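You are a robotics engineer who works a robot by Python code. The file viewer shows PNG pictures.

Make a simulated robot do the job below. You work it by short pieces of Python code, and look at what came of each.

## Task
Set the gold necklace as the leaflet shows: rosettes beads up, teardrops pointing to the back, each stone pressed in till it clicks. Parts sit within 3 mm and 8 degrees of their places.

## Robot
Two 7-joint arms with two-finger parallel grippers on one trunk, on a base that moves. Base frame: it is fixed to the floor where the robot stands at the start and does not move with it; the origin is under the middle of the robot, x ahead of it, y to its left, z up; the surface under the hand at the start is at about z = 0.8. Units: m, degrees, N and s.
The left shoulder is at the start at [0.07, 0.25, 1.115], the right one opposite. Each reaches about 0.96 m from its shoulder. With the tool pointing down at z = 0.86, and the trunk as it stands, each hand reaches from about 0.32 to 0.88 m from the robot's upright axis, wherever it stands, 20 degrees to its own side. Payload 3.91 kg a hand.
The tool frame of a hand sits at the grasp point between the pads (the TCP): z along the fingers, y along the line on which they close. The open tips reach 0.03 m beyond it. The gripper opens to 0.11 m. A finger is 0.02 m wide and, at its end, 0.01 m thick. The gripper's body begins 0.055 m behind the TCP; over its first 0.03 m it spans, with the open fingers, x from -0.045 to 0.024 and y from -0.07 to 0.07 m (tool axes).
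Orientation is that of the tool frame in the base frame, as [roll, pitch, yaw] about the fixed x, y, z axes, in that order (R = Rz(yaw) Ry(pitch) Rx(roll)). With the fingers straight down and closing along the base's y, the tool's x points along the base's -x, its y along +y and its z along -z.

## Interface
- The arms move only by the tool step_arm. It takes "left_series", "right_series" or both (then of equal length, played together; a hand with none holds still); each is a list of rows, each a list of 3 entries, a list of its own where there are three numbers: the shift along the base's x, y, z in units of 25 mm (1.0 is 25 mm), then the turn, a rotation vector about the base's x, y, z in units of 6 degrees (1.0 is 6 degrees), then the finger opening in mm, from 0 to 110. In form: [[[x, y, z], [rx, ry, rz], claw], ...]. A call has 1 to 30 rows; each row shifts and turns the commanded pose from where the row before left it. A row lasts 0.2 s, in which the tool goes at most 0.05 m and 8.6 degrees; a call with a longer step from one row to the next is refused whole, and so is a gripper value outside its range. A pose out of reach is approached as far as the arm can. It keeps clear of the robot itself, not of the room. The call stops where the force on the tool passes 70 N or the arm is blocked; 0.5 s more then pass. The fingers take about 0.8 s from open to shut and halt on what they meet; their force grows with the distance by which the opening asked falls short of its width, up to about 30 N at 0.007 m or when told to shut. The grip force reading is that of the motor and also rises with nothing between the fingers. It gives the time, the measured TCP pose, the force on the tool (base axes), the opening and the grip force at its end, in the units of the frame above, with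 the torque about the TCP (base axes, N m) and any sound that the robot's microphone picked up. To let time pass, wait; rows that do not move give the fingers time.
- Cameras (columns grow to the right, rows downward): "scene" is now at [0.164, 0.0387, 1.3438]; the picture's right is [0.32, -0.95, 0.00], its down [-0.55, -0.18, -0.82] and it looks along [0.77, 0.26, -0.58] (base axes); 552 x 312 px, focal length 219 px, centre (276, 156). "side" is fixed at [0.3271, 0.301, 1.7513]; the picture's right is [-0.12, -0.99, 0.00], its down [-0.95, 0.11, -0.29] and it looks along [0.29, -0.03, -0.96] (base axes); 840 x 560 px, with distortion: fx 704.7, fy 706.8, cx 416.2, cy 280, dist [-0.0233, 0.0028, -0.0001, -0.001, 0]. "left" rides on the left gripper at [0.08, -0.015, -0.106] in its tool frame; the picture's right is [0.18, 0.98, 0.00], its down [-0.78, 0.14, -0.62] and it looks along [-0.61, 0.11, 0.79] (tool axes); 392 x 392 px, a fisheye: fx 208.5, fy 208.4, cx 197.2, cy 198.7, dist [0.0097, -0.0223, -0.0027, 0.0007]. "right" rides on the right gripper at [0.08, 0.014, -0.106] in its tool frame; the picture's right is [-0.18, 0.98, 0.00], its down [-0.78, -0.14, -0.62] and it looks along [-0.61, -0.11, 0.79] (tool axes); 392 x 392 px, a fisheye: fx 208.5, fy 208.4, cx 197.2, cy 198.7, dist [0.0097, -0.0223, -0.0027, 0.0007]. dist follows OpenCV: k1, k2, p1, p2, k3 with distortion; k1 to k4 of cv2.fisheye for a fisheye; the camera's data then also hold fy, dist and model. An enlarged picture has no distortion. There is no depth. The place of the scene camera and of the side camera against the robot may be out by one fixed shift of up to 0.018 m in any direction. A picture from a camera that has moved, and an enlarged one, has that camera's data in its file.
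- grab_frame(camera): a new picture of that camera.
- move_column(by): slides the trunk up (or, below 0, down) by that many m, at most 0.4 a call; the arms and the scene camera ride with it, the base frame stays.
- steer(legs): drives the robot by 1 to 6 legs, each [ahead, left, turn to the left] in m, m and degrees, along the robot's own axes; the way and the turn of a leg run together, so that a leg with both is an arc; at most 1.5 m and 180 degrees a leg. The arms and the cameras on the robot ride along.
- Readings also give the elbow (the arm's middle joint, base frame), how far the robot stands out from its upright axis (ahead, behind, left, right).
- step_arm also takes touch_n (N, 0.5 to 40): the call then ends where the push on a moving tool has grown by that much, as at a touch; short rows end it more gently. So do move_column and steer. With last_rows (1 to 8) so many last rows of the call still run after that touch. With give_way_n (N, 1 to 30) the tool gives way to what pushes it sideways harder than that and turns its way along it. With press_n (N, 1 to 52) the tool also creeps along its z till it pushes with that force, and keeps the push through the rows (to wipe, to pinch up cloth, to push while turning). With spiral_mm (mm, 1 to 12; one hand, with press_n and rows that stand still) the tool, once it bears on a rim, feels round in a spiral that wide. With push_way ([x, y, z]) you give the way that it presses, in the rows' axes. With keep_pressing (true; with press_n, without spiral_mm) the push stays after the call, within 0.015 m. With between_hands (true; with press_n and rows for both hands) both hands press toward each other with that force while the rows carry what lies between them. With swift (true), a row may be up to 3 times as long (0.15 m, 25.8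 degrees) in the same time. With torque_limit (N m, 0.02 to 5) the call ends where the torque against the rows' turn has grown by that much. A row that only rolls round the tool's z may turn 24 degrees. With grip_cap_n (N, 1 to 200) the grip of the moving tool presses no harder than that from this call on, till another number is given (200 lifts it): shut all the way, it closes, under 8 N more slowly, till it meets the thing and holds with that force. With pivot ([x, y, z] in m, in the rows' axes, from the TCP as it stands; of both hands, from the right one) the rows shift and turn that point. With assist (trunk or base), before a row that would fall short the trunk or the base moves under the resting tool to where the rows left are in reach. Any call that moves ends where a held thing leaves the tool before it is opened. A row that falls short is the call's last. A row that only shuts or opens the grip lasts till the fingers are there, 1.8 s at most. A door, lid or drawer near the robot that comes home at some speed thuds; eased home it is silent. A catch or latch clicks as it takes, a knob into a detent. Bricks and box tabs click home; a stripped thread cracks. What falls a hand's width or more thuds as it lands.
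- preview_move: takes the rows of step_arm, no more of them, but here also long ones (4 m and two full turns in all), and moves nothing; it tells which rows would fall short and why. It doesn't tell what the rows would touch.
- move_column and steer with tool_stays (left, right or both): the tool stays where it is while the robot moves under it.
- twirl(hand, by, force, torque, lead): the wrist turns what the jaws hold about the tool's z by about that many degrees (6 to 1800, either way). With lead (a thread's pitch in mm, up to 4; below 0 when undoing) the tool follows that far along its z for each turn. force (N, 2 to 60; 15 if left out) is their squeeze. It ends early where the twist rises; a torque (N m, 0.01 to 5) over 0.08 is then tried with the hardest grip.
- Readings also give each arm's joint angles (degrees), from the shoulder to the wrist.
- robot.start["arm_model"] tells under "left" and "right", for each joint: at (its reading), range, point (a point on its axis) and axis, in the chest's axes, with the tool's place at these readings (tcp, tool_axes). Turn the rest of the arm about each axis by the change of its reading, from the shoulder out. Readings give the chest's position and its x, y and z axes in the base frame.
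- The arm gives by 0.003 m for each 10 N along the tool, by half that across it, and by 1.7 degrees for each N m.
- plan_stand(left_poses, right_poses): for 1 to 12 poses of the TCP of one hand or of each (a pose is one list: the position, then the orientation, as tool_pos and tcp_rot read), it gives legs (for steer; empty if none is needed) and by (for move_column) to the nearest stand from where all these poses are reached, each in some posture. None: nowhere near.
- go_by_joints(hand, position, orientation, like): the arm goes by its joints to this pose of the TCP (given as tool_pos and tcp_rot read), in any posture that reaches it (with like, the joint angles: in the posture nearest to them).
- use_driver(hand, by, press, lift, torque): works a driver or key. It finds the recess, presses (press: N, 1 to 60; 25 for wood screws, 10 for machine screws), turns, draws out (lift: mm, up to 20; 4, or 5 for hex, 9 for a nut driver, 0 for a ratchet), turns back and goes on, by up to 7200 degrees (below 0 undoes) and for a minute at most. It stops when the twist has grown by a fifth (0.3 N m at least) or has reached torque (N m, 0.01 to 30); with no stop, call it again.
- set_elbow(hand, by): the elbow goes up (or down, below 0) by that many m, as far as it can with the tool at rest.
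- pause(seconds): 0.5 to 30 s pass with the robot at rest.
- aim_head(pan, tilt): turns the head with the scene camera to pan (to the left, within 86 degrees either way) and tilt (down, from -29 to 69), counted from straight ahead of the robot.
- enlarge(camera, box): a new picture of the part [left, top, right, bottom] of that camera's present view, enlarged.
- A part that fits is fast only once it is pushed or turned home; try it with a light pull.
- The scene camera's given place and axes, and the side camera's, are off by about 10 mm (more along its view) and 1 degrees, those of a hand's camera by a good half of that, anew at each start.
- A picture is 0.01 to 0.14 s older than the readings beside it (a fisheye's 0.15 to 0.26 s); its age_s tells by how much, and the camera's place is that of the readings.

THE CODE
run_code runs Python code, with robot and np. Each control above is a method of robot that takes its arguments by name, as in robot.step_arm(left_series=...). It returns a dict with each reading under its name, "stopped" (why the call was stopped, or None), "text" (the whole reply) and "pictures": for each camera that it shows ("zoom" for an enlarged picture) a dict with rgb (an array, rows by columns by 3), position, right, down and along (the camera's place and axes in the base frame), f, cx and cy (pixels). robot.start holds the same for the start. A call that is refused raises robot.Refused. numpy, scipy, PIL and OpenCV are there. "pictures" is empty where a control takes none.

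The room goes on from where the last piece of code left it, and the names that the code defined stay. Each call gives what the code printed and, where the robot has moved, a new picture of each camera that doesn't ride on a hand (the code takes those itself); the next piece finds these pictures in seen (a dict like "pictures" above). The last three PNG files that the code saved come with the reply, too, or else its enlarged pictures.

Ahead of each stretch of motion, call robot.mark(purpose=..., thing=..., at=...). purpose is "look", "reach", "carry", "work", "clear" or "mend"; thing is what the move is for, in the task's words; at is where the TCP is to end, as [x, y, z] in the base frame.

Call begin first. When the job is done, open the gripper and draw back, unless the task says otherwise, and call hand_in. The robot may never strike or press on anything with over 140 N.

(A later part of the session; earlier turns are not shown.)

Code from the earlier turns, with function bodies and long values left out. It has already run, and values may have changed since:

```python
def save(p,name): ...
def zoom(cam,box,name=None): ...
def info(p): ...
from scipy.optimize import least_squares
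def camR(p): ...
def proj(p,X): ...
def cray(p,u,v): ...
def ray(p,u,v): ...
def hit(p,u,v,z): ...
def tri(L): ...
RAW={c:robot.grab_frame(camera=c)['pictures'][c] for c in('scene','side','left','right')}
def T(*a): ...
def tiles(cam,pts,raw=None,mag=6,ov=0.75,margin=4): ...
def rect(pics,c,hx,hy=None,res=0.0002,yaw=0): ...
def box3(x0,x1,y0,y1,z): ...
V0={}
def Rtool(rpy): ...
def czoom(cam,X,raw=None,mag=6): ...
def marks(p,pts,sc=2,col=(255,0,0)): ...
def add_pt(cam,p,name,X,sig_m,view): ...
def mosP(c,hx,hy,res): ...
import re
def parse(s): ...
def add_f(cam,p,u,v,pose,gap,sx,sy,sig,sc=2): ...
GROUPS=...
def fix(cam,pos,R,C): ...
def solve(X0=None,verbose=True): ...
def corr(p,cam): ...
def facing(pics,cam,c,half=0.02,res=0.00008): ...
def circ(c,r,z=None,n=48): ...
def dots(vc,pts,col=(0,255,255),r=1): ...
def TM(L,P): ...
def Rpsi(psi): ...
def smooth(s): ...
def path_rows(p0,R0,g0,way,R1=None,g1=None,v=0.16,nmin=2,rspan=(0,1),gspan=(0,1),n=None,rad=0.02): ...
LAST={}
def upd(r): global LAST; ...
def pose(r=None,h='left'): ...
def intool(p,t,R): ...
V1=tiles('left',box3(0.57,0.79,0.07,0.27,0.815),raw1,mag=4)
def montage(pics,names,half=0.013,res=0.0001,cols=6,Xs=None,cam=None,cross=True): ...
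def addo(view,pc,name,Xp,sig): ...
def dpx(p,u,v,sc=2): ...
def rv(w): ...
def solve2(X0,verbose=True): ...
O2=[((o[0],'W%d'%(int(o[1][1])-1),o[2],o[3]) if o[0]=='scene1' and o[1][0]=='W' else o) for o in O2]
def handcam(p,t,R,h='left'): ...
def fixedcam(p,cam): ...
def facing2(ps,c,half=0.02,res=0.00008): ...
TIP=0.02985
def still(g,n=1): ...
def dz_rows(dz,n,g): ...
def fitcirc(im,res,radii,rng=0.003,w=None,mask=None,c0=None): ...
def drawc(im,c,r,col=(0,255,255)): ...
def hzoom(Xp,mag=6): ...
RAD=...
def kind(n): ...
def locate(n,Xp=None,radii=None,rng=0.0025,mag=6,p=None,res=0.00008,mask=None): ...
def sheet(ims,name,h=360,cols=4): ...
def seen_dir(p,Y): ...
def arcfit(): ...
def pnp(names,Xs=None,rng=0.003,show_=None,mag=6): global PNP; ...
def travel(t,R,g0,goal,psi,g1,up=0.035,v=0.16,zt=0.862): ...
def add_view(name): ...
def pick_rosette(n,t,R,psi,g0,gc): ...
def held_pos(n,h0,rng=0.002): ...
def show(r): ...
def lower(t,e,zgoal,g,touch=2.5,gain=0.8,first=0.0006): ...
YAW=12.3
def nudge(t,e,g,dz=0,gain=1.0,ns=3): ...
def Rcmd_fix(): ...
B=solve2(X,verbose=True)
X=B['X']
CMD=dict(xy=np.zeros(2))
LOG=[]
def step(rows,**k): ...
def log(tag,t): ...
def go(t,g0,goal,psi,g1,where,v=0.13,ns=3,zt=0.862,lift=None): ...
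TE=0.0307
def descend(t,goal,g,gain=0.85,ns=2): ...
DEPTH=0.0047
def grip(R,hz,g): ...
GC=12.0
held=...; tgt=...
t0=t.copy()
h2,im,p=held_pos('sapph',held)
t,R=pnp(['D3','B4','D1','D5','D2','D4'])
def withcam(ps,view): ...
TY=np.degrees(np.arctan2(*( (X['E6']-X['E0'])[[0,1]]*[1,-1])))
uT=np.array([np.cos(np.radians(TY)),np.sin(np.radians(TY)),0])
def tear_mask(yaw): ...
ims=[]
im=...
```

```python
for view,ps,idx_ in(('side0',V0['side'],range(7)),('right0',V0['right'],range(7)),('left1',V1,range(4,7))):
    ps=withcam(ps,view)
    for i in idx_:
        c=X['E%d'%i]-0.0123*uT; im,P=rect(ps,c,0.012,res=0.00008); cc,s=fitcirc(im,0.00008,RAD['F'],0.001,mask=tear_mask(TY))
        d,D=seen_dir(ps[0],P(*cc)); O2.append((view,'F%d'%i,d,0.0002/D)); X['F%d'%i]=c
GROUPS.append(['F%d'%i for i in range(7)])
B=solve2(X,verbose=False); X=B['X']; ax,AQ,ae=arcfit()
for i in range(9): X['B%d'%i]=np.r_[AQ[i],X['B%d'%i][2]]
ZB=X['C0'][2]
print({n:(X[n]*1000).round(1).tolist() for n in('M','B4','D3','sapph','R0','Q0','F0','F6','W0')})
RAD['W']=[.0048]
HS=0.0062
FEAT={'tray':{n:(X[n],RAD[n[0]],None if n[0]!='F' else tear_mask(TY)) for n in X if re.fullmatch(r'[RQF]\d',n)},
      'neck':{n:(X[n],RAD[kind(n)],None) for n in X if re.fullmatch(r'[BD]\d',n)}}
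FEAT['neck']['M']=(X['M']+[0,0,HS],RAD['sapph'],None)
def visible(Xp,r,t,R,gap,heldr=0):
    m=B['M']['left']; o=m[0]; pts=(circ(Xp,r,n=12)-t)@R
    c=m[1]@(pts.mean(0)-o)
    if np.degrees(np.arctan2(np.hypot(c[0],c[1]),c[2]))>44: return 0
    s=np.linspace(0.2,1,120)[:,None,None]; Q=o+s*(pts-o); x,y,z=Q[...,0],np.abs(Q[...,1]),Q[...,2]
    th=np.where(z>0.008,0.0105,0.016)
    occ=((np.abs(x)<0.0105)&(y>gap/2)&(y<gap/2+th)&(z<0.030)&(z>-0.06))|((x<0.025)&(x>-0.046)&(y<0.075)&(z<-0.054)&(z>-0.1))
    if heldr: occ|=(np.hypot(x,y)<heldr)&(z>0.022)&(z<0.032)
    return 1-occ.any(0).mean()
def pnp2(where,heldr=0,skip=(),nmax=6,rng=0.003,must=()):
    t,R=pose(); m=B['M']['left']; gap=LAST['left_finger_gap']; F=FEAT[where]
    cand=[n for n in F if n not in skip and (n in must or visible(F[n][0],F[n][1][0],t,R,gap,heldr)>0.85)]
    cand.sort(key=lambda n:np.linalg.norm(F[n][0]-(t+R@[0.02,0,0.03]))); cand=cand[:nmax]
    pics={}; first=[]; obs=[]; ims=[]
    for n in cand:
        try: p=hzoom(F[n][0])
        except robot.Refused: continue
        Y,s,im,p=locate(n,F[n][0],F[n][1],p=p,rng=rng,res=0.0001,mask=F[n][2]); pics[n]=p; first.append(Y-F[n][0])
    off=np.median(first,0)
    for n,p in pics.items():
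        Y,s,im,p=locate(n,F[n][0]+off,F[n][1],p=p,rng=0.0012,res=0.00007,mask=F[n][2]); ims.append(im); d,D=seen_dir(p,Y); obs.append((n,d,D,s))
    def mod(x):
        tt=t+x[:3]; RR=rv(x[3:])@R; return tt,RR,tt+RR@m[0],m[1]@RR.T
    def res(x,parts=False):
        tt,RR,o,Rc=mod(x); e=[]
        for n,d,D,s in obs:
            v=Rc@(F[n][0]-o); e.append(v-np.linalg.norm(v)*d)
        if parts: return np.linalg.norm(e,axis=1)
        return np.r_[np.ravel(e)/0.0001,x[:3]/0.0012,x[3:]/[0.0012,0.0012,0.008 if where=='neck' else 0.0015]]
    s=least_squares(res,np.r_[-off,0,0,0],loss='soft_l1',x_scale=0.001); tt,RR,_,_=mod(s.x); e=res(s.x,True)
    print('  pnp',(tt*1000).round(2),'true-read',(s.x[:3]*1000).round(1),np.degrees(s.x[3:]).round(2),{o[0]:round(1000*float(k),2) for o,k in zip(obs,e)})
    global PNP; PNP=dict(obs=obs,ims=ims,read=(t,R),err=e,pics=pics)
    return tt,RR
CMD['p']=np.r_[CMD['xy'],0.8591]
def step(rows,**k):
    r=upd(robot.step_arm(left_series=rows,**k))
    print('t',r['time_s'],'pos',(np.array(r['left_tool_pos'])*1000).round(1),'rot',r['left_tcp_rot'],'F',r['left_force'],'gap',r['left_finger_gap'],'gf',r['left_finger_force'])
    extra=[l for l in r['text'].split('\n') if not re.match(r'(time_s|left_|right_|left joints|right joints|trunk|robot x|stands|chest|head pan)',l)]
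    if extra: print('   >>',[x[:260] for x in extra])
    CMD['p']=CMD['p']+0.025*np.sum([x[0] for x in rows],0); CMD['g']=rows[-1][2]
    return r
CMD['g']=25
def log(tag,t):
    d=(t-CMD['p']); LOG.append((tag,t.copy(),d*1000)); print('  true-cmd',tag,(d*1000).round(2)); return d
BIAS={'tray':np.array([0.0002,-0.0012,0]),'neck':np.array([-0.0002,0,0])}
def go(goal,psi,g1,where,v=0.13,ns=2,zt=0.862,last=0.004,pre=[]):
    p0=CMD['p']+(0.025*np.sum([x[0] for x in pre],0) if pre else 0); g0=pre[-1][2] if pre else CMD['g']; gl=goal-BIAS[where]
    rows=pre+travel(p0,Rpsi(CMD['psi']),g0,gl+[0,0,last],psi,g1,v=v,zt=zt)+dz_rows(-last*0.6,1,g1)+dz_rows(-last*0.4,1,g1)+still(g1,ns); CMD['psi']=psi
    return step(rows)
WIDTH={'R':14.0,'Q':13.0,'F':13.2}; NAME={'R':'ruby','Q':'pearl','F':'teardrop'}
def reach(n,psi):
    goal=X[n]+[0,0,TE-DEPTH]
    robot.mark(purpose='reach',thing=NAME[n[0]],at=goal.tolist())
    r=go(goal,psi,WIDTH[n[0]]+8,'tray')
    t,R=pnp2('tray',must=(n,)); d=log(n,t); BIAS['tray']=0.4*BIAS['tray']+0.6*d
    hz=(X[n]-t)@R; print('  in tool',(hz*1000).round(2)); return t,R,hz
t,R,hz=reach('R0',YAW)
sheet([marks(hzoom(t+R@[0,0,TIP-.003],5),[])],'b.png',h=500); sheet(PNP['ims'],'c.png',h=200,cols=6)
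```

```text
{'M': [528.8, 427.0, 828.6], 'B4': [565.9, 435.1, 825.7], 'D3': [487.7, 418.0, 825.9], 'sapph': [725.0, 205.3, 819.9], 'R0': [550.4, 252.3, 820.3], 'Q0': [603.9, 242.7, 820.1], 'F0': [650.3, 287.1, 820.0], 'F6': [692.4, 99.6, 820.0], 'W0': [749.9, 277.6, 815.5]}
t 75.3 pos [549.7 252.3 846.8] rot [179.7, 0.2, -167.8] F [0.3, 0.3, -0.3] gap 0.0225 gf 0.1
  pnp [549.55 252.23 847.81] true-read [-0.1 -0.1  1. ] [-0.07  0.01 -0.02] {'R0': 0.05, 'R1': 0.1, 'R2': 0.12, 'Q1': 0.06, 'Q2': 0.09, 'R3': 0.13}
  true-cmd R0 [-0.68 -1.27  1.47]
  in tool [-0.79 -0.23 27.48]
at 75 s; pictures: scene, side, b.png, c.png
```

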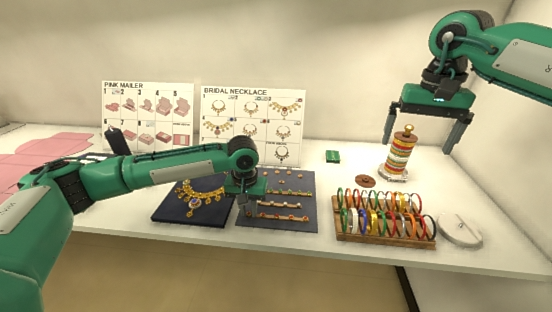

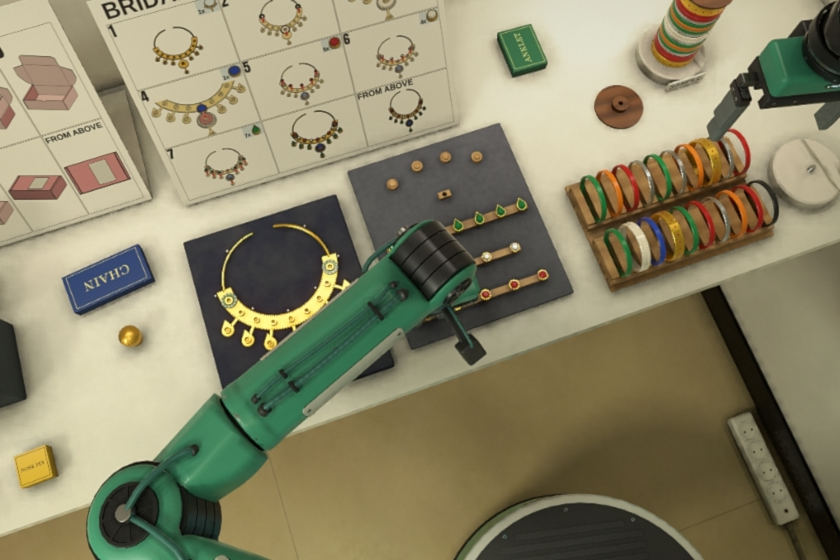

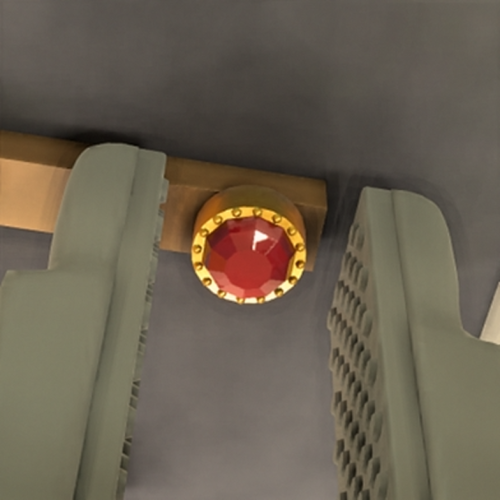

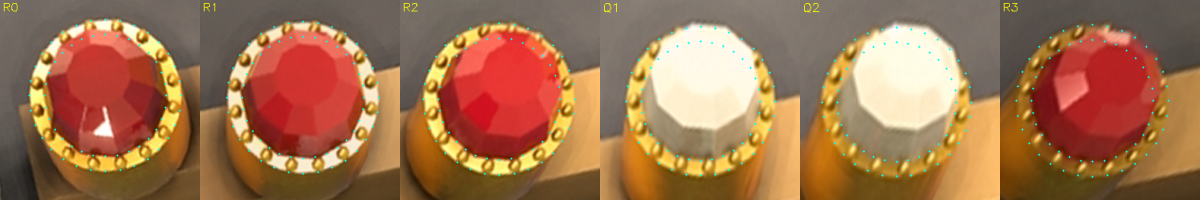

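```python
def grab(n,t,R,hz):
    g0=CMD['g']; gc=WIDTH[n[0]]-8; rows=[]
    d=R@[0.7*hz[0] if abs(hz[0])>0.0012 else 0,0.7*hz[1] if abs(hz[1])>0.0005 else 0,hz[2]-(TE-DEPTH) if abs(hz[2]-(TE-DEPTH))>0.0005 else 0]
    if np.linalg.norm(d)>0: rows=[[(d/.025).tolist(),[0,0,0],g0]]
    r=step(rows+still(gc,1))
    assert WIDTH[n[0]]-3.6<r['left_finger_gap']*1000<WIDTH[n[0]]+0.5 and r['left_finger_force']>12,'grip'
    t,R=pnp2('tray',skip=(n,),heldr=0.007) if len(FEAT['tray'])>2 else (t+d,R)
    hz=(X[n]-t)@R; print('  in tool',(hz*1000).round(2)); del FEAT['tray'][n]
    return t,R,np.array([hz[0],0,hz[2]])
def held_stone(k,h0,rng=0.0018):
    t,R=pose(); yaw=np.degrees(np.arctan2(-R[1,0],-R[0,0]))
    cd=np.array([-R[1,1],-R[0,1]])  # closing direction in the top view
    m0=lambda a:np.abs(np.cos(a)*cd[0]+np.sin(a)*cd[1])<0.9
    mask=m0 if k!='F' else (lambda a:m0(a)&tear_mask(yaw)(a))
    Y,s,im,p=locate(k,t+R@h0,RAD[k],rng=rng,res=0.00005,mask=mask); h=(Y-t)@R; print('  held',(h*1000).round(2),round(s,2)); return h,im,p
def carry(k,c,psi,held,hover=0.0075):
    tgt=X[c]; goal=np.r_[tgt[:2]-(Rpsi(psi)@held)[:2],tgt[2]+held[2]+HS+hover]
    robot.mark(purpose='carry',thing=NAME[k],at=(goal-[0,0,hover]).tolist())
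    r=go(goal,psi,CMD['g'],'neck',last=0.003,ns=2)
    t,R=pnp2('neck',heldr=0.008,skip=(c,)); d=log(c,t); BIAS['neck']=0.4*BIAS['neck']+0.6*d
    h,im,p=held_stone(k,held); e=tgt+[0,0,HS]-(t+R@h); print('  err',(e*1000).round(2))
    sheet([im,marks(hzoom(t+R@h,4),[])],'b.png',h=500); sheet(PNP['ims'],'c.png',h=200,cols=6)
    return t,R,h,e
t,R,held=grab('R0',t,R,hz)
t,R,held,e=carry('R','B0',YAW,held)
```

```text
t 76.3 pos [550.5 251.7 847. ] rot [179.8, 0.1, -167.4] F [0.9, -0.2, 0.5] gap 0.0121 gf 29.9
  pnp [549.61 252.37 847.11] true-read [-0.9  0.7  0.1] [-0.02  0.01 -0.42] {'R1': 0.14, 'R2': 0.06, 'Q1': 0.05, 'Q2': 0.11, 'R3': 0.09, 'Q3': 0.04}
  in tool [-0.75 -0.33 26.77]
t 79.7 pos [601.3 515.9 867.2] rot [179.8, 0.1, -167.4] F [0.5, 0.3, 0.2] gap 0.012 gf 29.8
  pnp [600.55 516.17 866.33] true-read [-0.7  0.3 -0.9] [-0.   -0.   -0.35] {'B1': 0.03, 'D0': 0.08, 'B2': 0.03, 'D1': 0.04, 'B3': 0.03, 'D2': 0.03}
  true-cmd B0 [-0.21  0.39  0.01]
  held [-0.76 -0.14 26.77] 3.0
  err [-0.06 -0.35 -7.51]
at 80 s; pictures: scene, side, b.png, c.png
```

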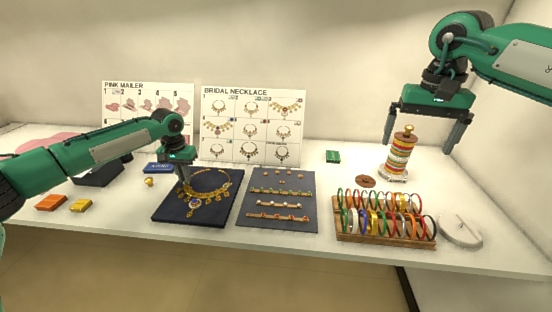

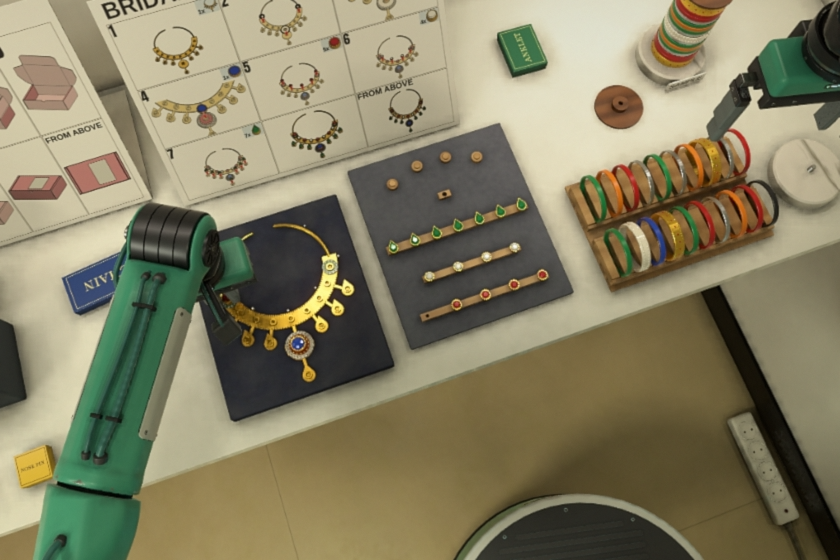

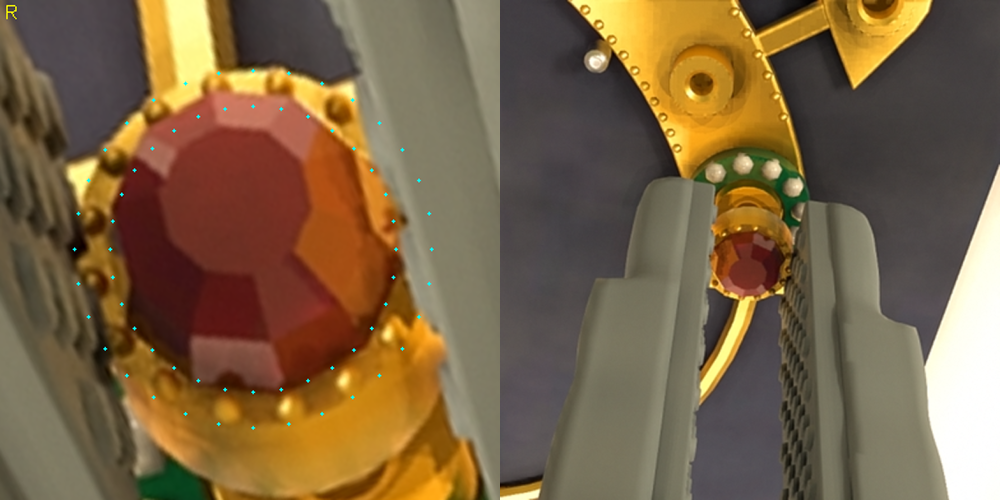

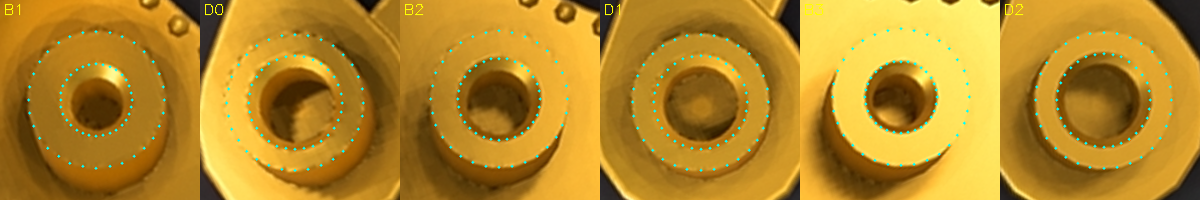

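```python
def press(k,c,t,R,held,e,over=0.0025):
    g=CMD['g']; D=-e[2]
    robot.mark(purpose='work',thing=NAME[k],at=(t+e).tolist())
    rows=[[[0.85*e[0]/.025,0.85*e[1]/.025,-0.2*D/.025],[0,0,0],g]]+dz_rows(-0.3*D,1,g)+dz_rows(-0.5*D,2,g)+dz_rows(-over,2,g)+still(g,2)
    r=step(rows); snap='snap' in str(r.get('heard','')) or 'snap' in r['text'] or 'click' in r['text']
    t,R=pnp2('neck',heldr=0.008,skip=(c,)); log(c+' pressed',t)
    h,im,p=held_stone(k,held,0.001); e=X[c]+[0,0,HS]-(t+R@h); print('  err',(e*1000).round(2),'SNAP' if snap else 'no snap')
    sheet([im,marks(hzoom(t+R@h,4),[])],'b.png',h=500)
    return t,R,h,e,snap
t,R,held,e,snap=press('R','B0',t,R,held,e)
```

```text
t 81.4 pos [600.3 515.7 858.9] rot [179.7, 0.1, -167.4] F [-2.3, 0.6, 3.8] gap 0.012 gf 29.9
   >> ['heard: snap']
  pnp [600.57 515.81 858.43] true-read [ 0.3  0.1 -0.5] [-0.   -0.01 -0.26] {'B1': 0.04, 'D0': 0.08, 'B2': 0.02, 'D1': 0.01, 'B3': 0.02, 'D2': 0.06}
  true-cmd B0 pressed [-0.15  0.33  2.14]
  held [-0.78 -0.12 26.77] 2.94
  err [-0.07 -0.06  0.38] SNAP
at 81 s; pictures: scene, side, b.png
```

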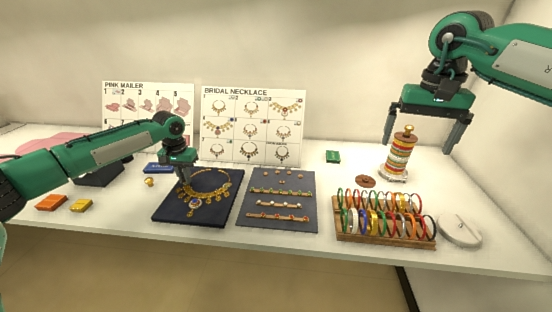

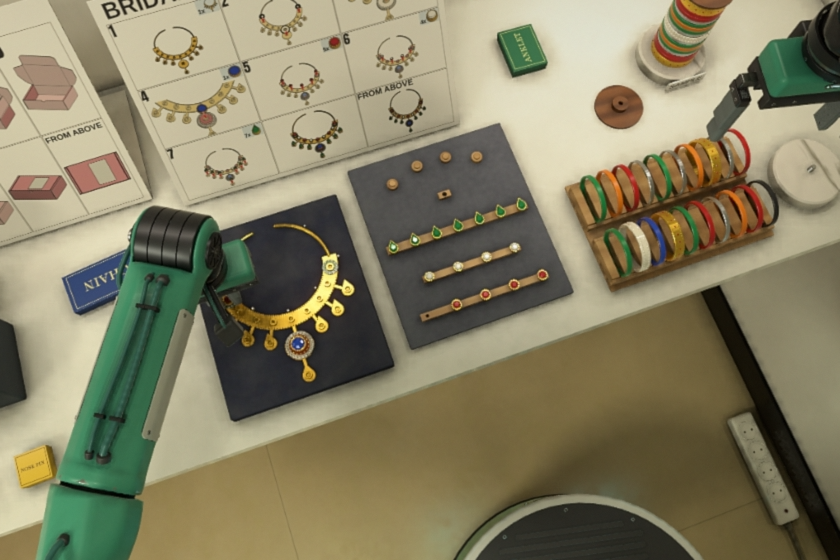

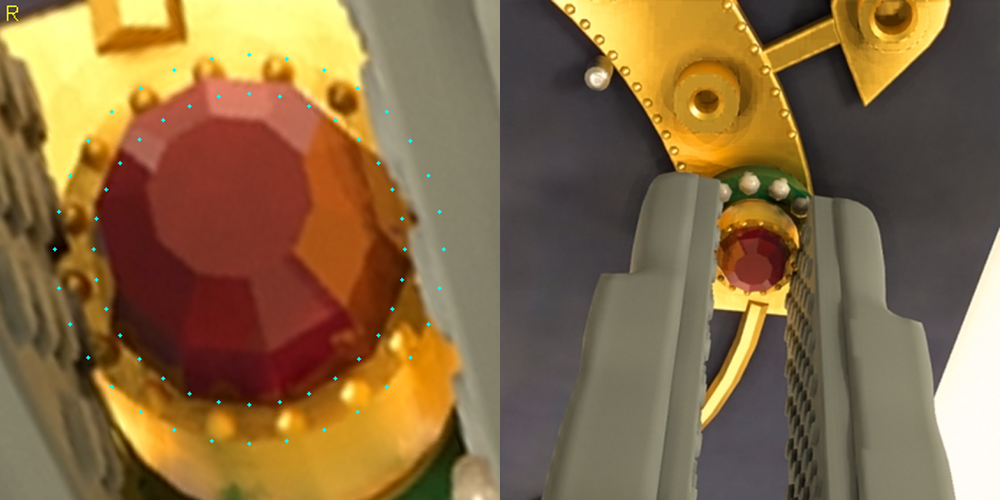

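```python
def release(k,c,t,up=0.0018):
    FEAT['neck'][c]=(X[c]+[0,0,0.0059],RAD[k],None if k!='F' else tear_mask(12.6))
    robot.mark(purpose='clear',thing=NAME[k],at=t.tolist())
    return step(dz_rows(up,1,CMD['g'])+still(WIDTH[k]+4,1))
def setone(n,c,psi):
    global t,R,hz,held,e,snap
    k=n[0]; print('==',n,c)
    t,R,hz=reach(n,psi); assert abs(hz[0])<0.003 and abs(hz[1])<0.0025 and np.median(PNP['err'])<0.0003,'reach'
    t,R,held=grab(n,t,R,hz)
    h0=held.copy(); t,R,held,e=carry(k,c,psi,held)
    assert np.linalg.norm(held-h0)<0.0011 and np.median(PNP['err'])<0.0003,'held'
    assert np.linalg.norm(e[:2])<0.002,'far off'
    t,R,held,e,snap=press(k,c,t,R,held,e)
    assert snap,'no snap'
release('R','B0',t)
setone('R1','B2',YAW)
```

```text
t 82.3 pos [601.  512.8 857.9] rot [179.8, 0.0, -167.9] F [-0.2, -0.5, 0.1] gap 0.0183 gf 0.0
== R1 B2
t 86.0 pos [559.7 211.5 844.6] rot [179.8, 0.1, -167.8] F [0.4, -0.5, -0.1] gap 0.0222 gf 0.0
  pnp [558.48 211.73 846.06] true-read [-1.2  0.2  1.5] [-0.02  0.01 -0.01] {'R1': 0.08, 'R2': 0.07, 'R3': 0.11, 'Q2': 0.08, 'Q3': 0.06, 'R4': 0.05}
  true-cmd R1 [-1.48 -0.8   0.6 ]
  in tool [-1.   -0.76 25.72]
t 86.7 pos [559.  211.1 845.5] rot [179.8, 0.0, -167.8] F [0.6, -0.2, -0.7] gap 0.0127 gf 17.9
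  pnp [559.07 210.9  846.26] true-read [ 0.1 -0.2  0.8] [-0.01  0.01  0.  ] {'R2': 0.08, 'R3': 0.08, 'Q2': 0.02, 'Q3': 0.05, 'R4': 0.03}
  in tool [-0.63  0.17 25.91]
t 90.2 pos [569.7 478.7 864.4] rot [179.9, 0.2, -167.4] F [-0.3, -0.2, 0.3] gap 0.0127 gf 18.4
  pnp [569.16 480.52 864.93] true-read [-0.5  1.8  0.5] [-0.01 -0.   -0.41] {'D2': 0.04, 'D1': 0.05, 'B3': 0.01, 'B4': 0.04, 'D0': 0.05, 'M': 0.01}
  true-cmd B2 [-0.93 -0.37 -0.36]
  held [-1.03  0.04 25.91] 3.32
  err [ 0.27  0.43 -7.13]
t 91.9 pos [570.  480.4 858.1] rot [179.9, 0.2, -167.4] F [-2.7, 1.0, 1.7] gap 0.0127 gf 18.0
   >> ['heard: snap']
  pnp [569.66 481.11 857.67] true-read [-0.3  0.7 -0.4] [ 0.01 -0.   -0.36] {'D2': 0.03, 'D1': 0.05, 'B3': 0.0, 'B4': 0.01, 'D0': 0.04, 'M': 0.02}
  true-cmd B2 pressed [-0.67 -0.14  2.01]
  held [-0.96 -0.07 25.91] 3.4
  err [-0.19 -0.05  0.13] SNAP
at 92 s; pictures: scene, side, c.png, b.png
```

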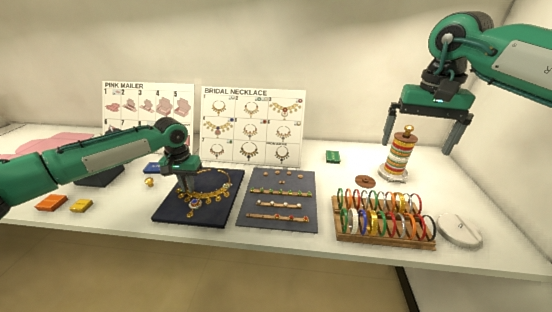

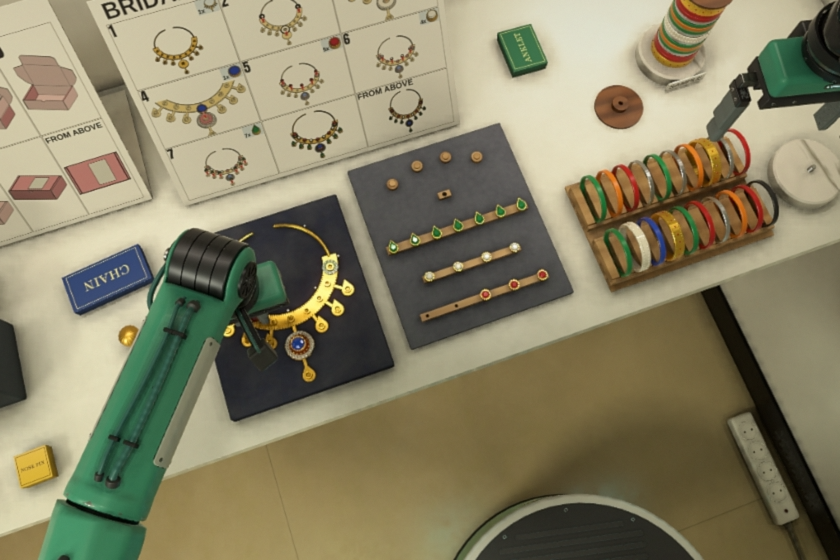

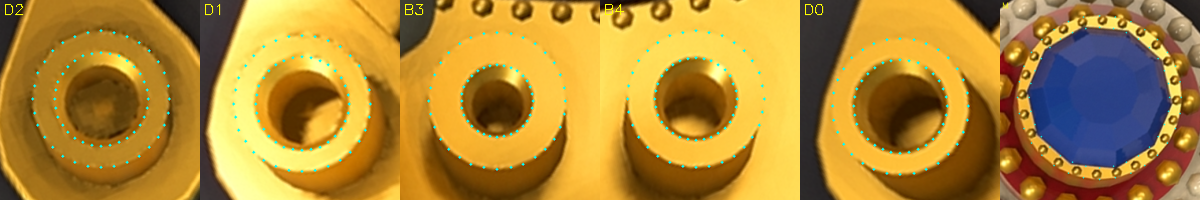

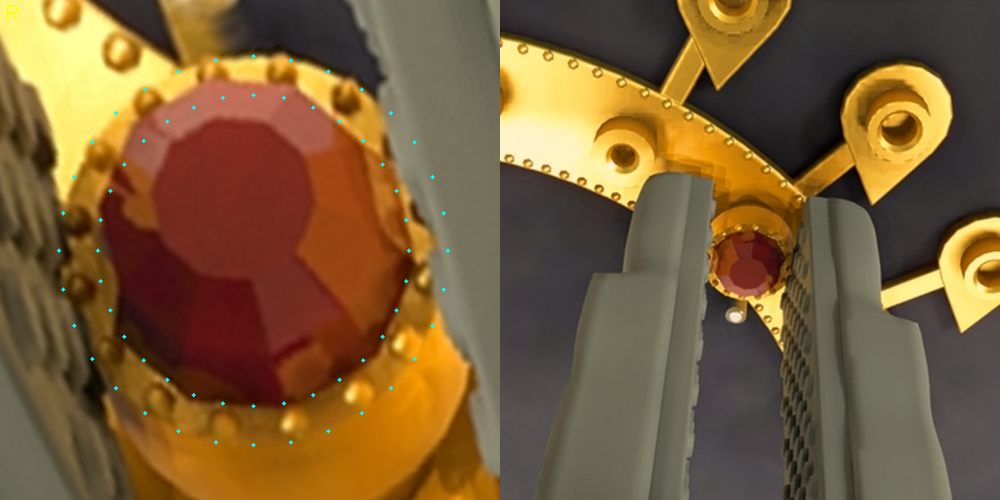

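```python
release('R','B2',t)
setone('R2','B4',YAW)
```

```text
t 92.9 pos [570.3 479.6 858.4] rot [179.9, 0.1, -167.4] F [0.1, 0.2, 0.4] gap 0.0176 gf 0.1
== R2 B4
t 96.8 pos [569.8 169.1 846.4] rot [179.8, 0.2, -167.4] F [-0.4, 0.5, -0.4] gap 0.0209 gf 0.1
  pnp [569.68 168.97 846.35] true-read [-0.1 -0.1 -0.1] [-0.01  0.01  0.02] {'R2': 0.06, 'R3': 0.09, 'R4': 0.06, 'Q3': 0.03}
  true-cmd R2 [-0.21 -2.29  0.73]
  in tool [ 0.59  1.37 26.02]
t 97.5 pos [569.4 170.  846.1] rot [179.8, 0.1, -167.4] F [0.1, 0.8, 2.3] gap 0.0127 gf 21.7
  pnp [569.35 170.18 846.96] true-read [-0.   0.2  0.9] [0.   0.   0.02] {'R3': 0.02, 'R4': 0.06, 'Q3': 0.07, 'Q0': 0.04}
  in tool [ 0.5   0.11 26.63]
t 101.0 pos [567.3 434.7 867.4] rot [179.8, 0.1, -167.4] F [0.9, 1.3, -0.9] gap 0.0127 gf 21.8
  pnp [566.68 435.56 867.66] true-read [-0.6  0.9  0.3] [-0.03 -0.01 -0.35] {'M': 0.05, 'B5': 0.05, 'D4': 0.07, 'D2': 0.05, 'B6': 0.08, 'B2': 0.09}
  true-cmd B4 [-0.39  0.21  1.38]
  held [ 3.500e-01 -2.000e-02  2.663e+01] 3.31
  err [-0.43 -0.45 -9.09]
t 102.7 pos [566.4 433.8 858.2] rot [179.9, 0.1, -167.4] F [-0.9, -0.6, 4.9] gap 0.0123 gf 20.6
   >> ['heard: snap']
  pnp [566.45 435.34 858.17] true-read [ 0.   1.5 -0. ] [-0.03 -0.   -0.54] {'M': 0.02, 'D4': 0.0, 'D2': 0.02, 'B6': 0.06, 'B2': 0.06, 'D3': 0.05}
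  true-cmd B4 pressed [-0.25  0.37  3.47]
  held [ 0.4  -0.07 26.63] 3.6
  err [-0.17 -0.11  0.4 ] SNAP
at 103 s; pictures: scene, side, c.png, b.png
```

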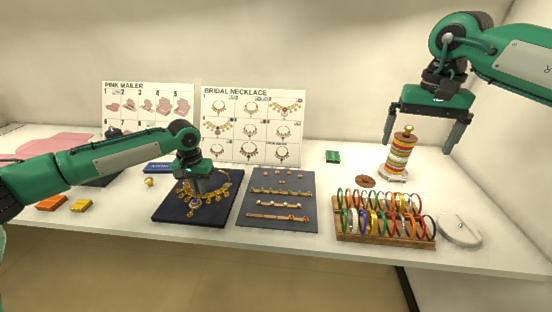

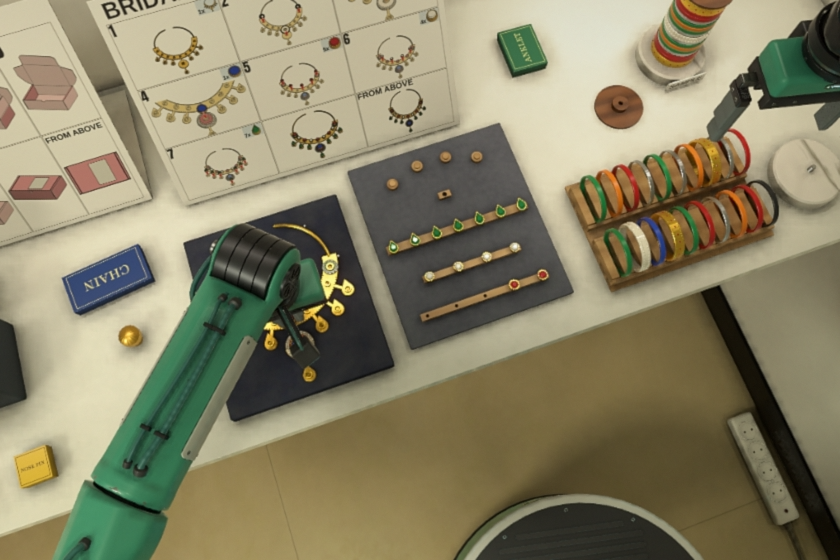

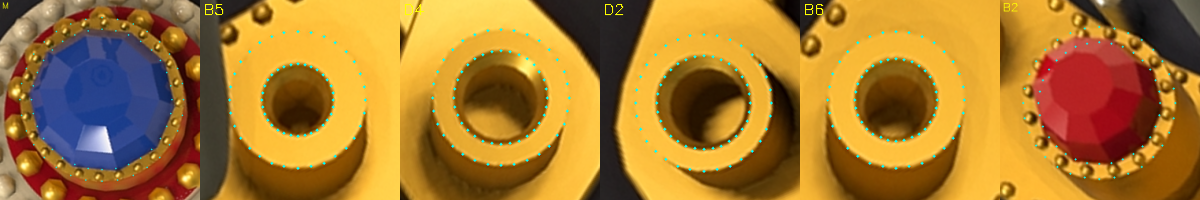

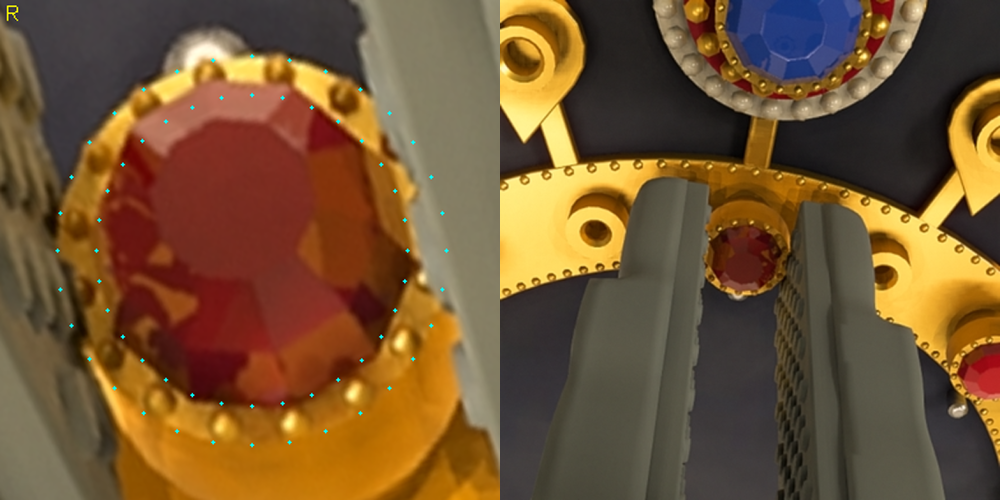

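```python
def ncand(where,skip,heldr):
    t,R=pose(); F=FEAT[where]; return sum(visible(F[n][0],F[n][1][0],t,R,LAST['left_finger_gap'],heldr)>0.85 for n in F if n not in skip)
def grab(n,t,R,hz):
    g0=CMD['g']; gc=WIDTH[n[0]]-9; rows=[]
    d=R@[0.7*hz[0] if abs(hz[0])>0.0012 else 0,0.7*hz[1] if abs(hz[1])>0.0005 else 0,hz[2]-(TE-DEPTH) if abs(hz[2]-(TE-DEPTH))>0.0006 else 0]
    if np.linalg.norm(d)>0: rows=[[(d/.025).tolist(),[0,0,0],g0]]
    r=step(rows+still(gc,1))
    assert WIDTH[n[0]]-3.6<r['left_finger_gap']*1000<WIDTH[n[0]]+0.5 and r['left_finger_force']>12,'grip'
    t,R=pnp2('tray',skip=(n,),heldr=0.007) if ncand('tray',(n,),0.007)>=2 else (t+0.8*d,R)
    hz=(X[n]-t)@R; print('  in tool',(hz*1000).round(2)); del FEAT['tray'][n]
    return t,R,np.array([hz[0],0,hz[2]])
release('R','B4',t)
setone('R3','B6',YAW)
```

```text
t 103.6 pos [567.7 435.5 857.6] rot [179.8, 0.1, -167.4] F [-0.1, -0.3, -0.3] gap 0.0176 gf 0.1
== R3 B6
t 107.3 pos [578.6 128.2 847.4] rot [179.9, 0.2, -167.4] F [1.0, 0.9, -0.2] gap 0.0216 gf 0.2
  pnp [578.31 129.08 847.51] true-read [-0.3  0.9  0.1] [-0.02  0.    0.04] {'R3': 0.03, 'R4': 0.02, 'Q0': 0.03}
  true-cmd R3 [-0.3  -1.89  1.87]
  in tool [ 0.29  0.14 27.15]
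t 108.0 pos [579.2 129.  845.1] rot [179.9, 0.1, -167.4] F [0.5, 1.0, 1.0] gap 0.0127 gf 23.4
  pnp [578.04 129.47 845.7 ] true-read [-1.2  0.5  0.6] [-0.02  0.    0.07] {'R4': 0.03, 'Q1': 0.05, 'Q0': 0.06}
  in tool [ 0.06 -0.3  25.33]
t 111.5 pos [589.6 394.3 866.8] rot [179.9, 0.1, -167.4] F [0.0, 0.0, 0.0] gap 0.0127 gf 22.5
  pnp [588.28 394.72 864.78] true-read [-1.3  0.4 -2. ] [-0.02  0.01 -0.61] {'D5': 0.01, 'D4': 0.03, 'B5': 0.14, 'D6': 0.05, 'B4': 0.2, 'M': 0.2}
  true-cmd B6 [-1.61 -0.29  0.8 ]
  held [-0.16 -0.05 25.34] 3.11
  err [ 0.87  0.33 -7.56]
t 113.2 pos [590.4 394.9 857.6] rot [-179.9, -0.1, -167.4] F [-2.6, -2.0, 5.1] gap 0.0127 gf 22.9
   >> ['heard: snap']
  pnp [589.18 395.13 857.24] true-read [-1.2  0.2 -0.4] [-0.02 -0.   -0.58] {'D5': 0.05, 'D4': 0.09, 'B5': 0.04, 'D6': 0.08, 'B4': 0.11, 'M': 0.04}
  true-cmd B6 pressed [-1.44 -0.16  3.32]
  held [-1.600e-01 -2.000e-02  2.534e+01] 3.43
  err [ 0.02 -0.01 -0.02] SNAP
at 113 s; pictures: scene, side, c.png, b.png
```

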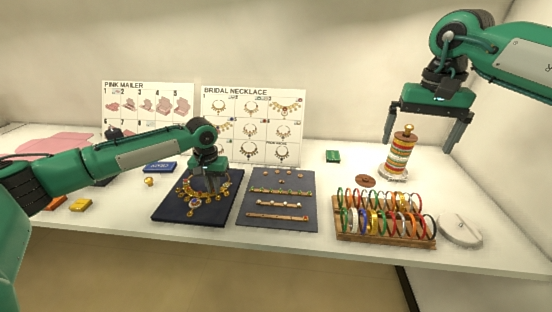

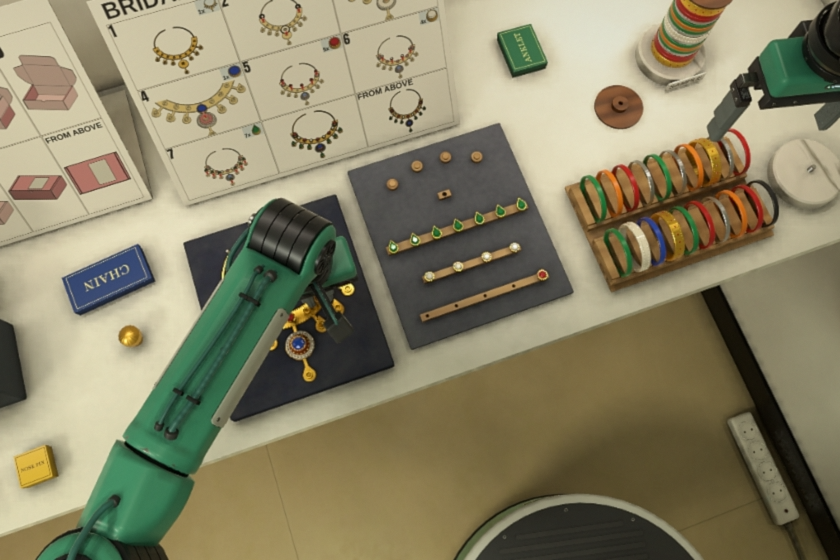

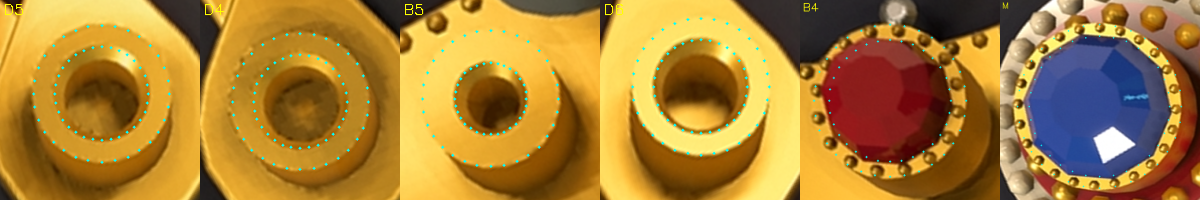

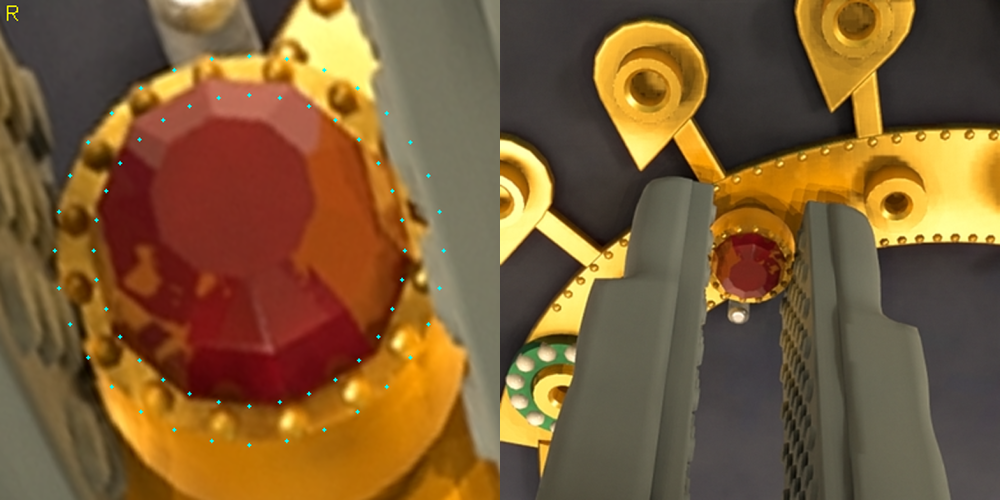

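```python
release('R','B6',t)
setone('R4','B8',YAW)
```

```text
t 114.0 pos [590.6 394.5 857.3] rot [-179.9, 0.5, -167.4] F [-0.8, 0.0, 1.1] gap 0.0178 gf 0.0
== R4 B8
t 117.7 pos [587.5  89.3 847.4] rot [-179.9, 0.5, -167.5] F [-0.5, -0.1, -0.1] gap 0.0218 gf 0.1
  pnp [586.69  87.99 846.51] true-read [-0.8 -1.3 -0.9] [-0.03  0.01  0.1 ] {'R4': 0.04, 'Q1': 0.04, 'Q0': 0.01}
  true-cmd R4 [-1.03 -2.16  1.64]
  in tool [-0.46  0.23 26.23]
t 118.3 pos [587.6  89.4 847.1] rot [-179.9, 0.5, -167.4] F [0.1, 0.6, 1.3] gap 0.0126 gf 22.6
  pnp [586.68  88.21 846.17] true-read [-0.9 -1.2 -0.9] [-0.01  0.    0.02] {'Q2': 0.02, 'Q1': 0.02, 'Q0': 0.01}
  in tool [-0.42  0.   25.89]
t 122.0 pos [630.8 375.5 867.5] rot [179.8, 0.2, -167.5] F [0.0, 0.8, 0.3] gap 0.0126 gf 22.1
  pnp [630.13 375.36 865.72] true-read [-0.7 -0.1 -1.8] [-0.   -0.   -0.78] {'B7': 0.02, 'D6': 0.02, 'B6': 0.09, 'D5': 0.04, 'B5': 0.02, 'D4': 0.03}
  true-cmd B8 [-2.4  -1.09  1.09]
  held [-0.68  0.15 25.9 ] 2.98
  err [ 0.94  0.65 -7.82]
t 123.7 pos [632.7 375.8 858. ] rot [179.7, 0.2, -167.5] F [-0.1, 1.9, 4.8] gap 0.0125 gf 21.5
   >> ['heard: snap']
  pnp [631.12 376.29 857.44] true-read [-1.6  0.5 -0.6] [-0.01 -0.   -0.8 ] {'B7': 0.04, 'D6': 0.03, 'B6': 0.1, 'D5': 0.04, 'B5': 0.04, 'D4': 0.06}
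  true-cmd B8 pressed [-2.22 -0.71  3.13]
  held [-0.66 -0.08 25.89] 2.88
  err [-0.06 -0.1   0.46] SNAP
at 124 s; pictures: scene, side, c.png, b.png
```

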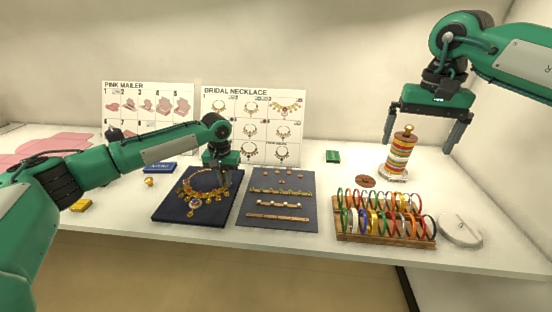

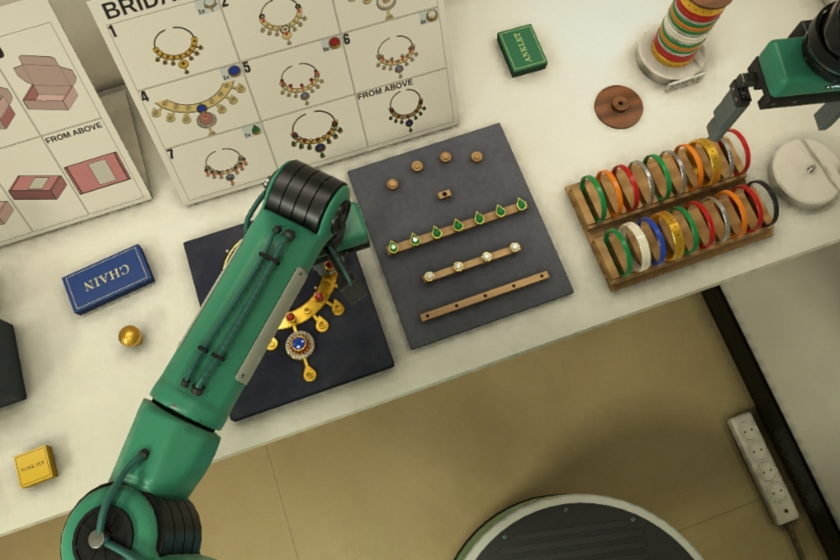

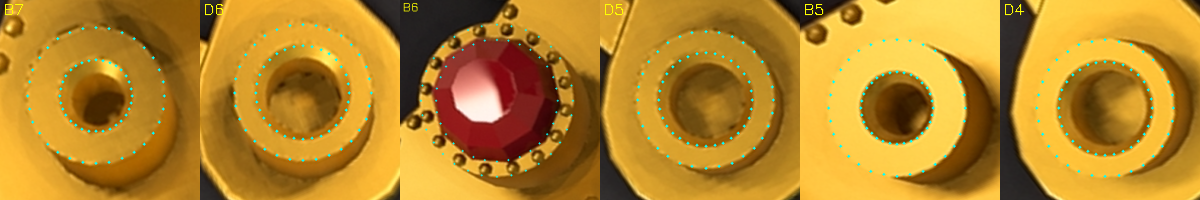

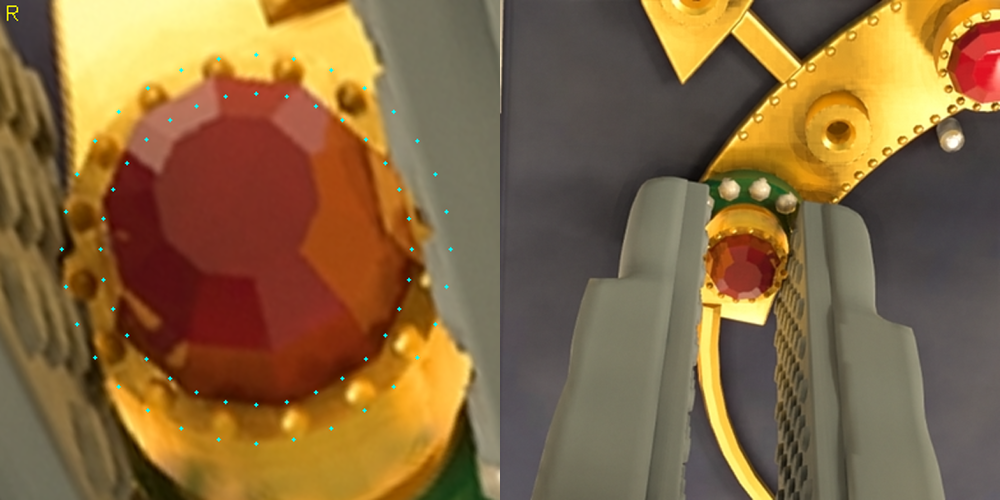

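```python
release('R','B8',t)
def remap(names):
    sd=fixedcam(RAW['side'],'side'); F=FEAT['neck']; A=[];Bq=[]; ims=[]
    for n in names:
        p=fixedcam(czoom('side',F[n][0],sd),'side'); Y,s,im,p=locate(n,F[n][0],F[n][1],p=p,rng=0.0025,res=0.0001,mask=F[n][2]); A.append(F[n][0][:2]); Bq.append(Y[:2]); ims.append(im)
    A=np.array(A); Bq=np.array(Bq); c=X['B4'][:2].copy()
    f=lambda x,A:(A-c)@rv([0,0,x[2]])[:2,:2].T+c+x[:2]
    s=least_squares(lambda x:(f(x,A)-Bq).ravel()/0.0002,[0,0,0],loss='soft_l1',x_scale=0.001)
    print('shift',(s.x[:2]*1000).round(2),'turn',np.degrees(s.x[2]).round(2),'res',(np.linalg.norm(f(s.x,A)-Bq,axis=1)*1000).round(2)); sheet(ims,'a.png',h=200,cols=7)
    return (lambda P:np.r_[f(s.x,P[None,:2])[0],P[2]]),np.degrees(s.x[2])
fT,turn=remap(['M','D3','D4','D5','B5','B6'])
```

```text
t 124.5 pos [634.  376.3 857.8] rot [179.9, 0.1, -167.5] F [0.6, 0.0, -0.5] gap 0.0172 gf 0.0
shift [ 0.41 -0.91] turn 0.77 res [0.08 0.08 0.11 0.07 0.03 0.26]
at 125 s; pictures: scene, side, a.png
```

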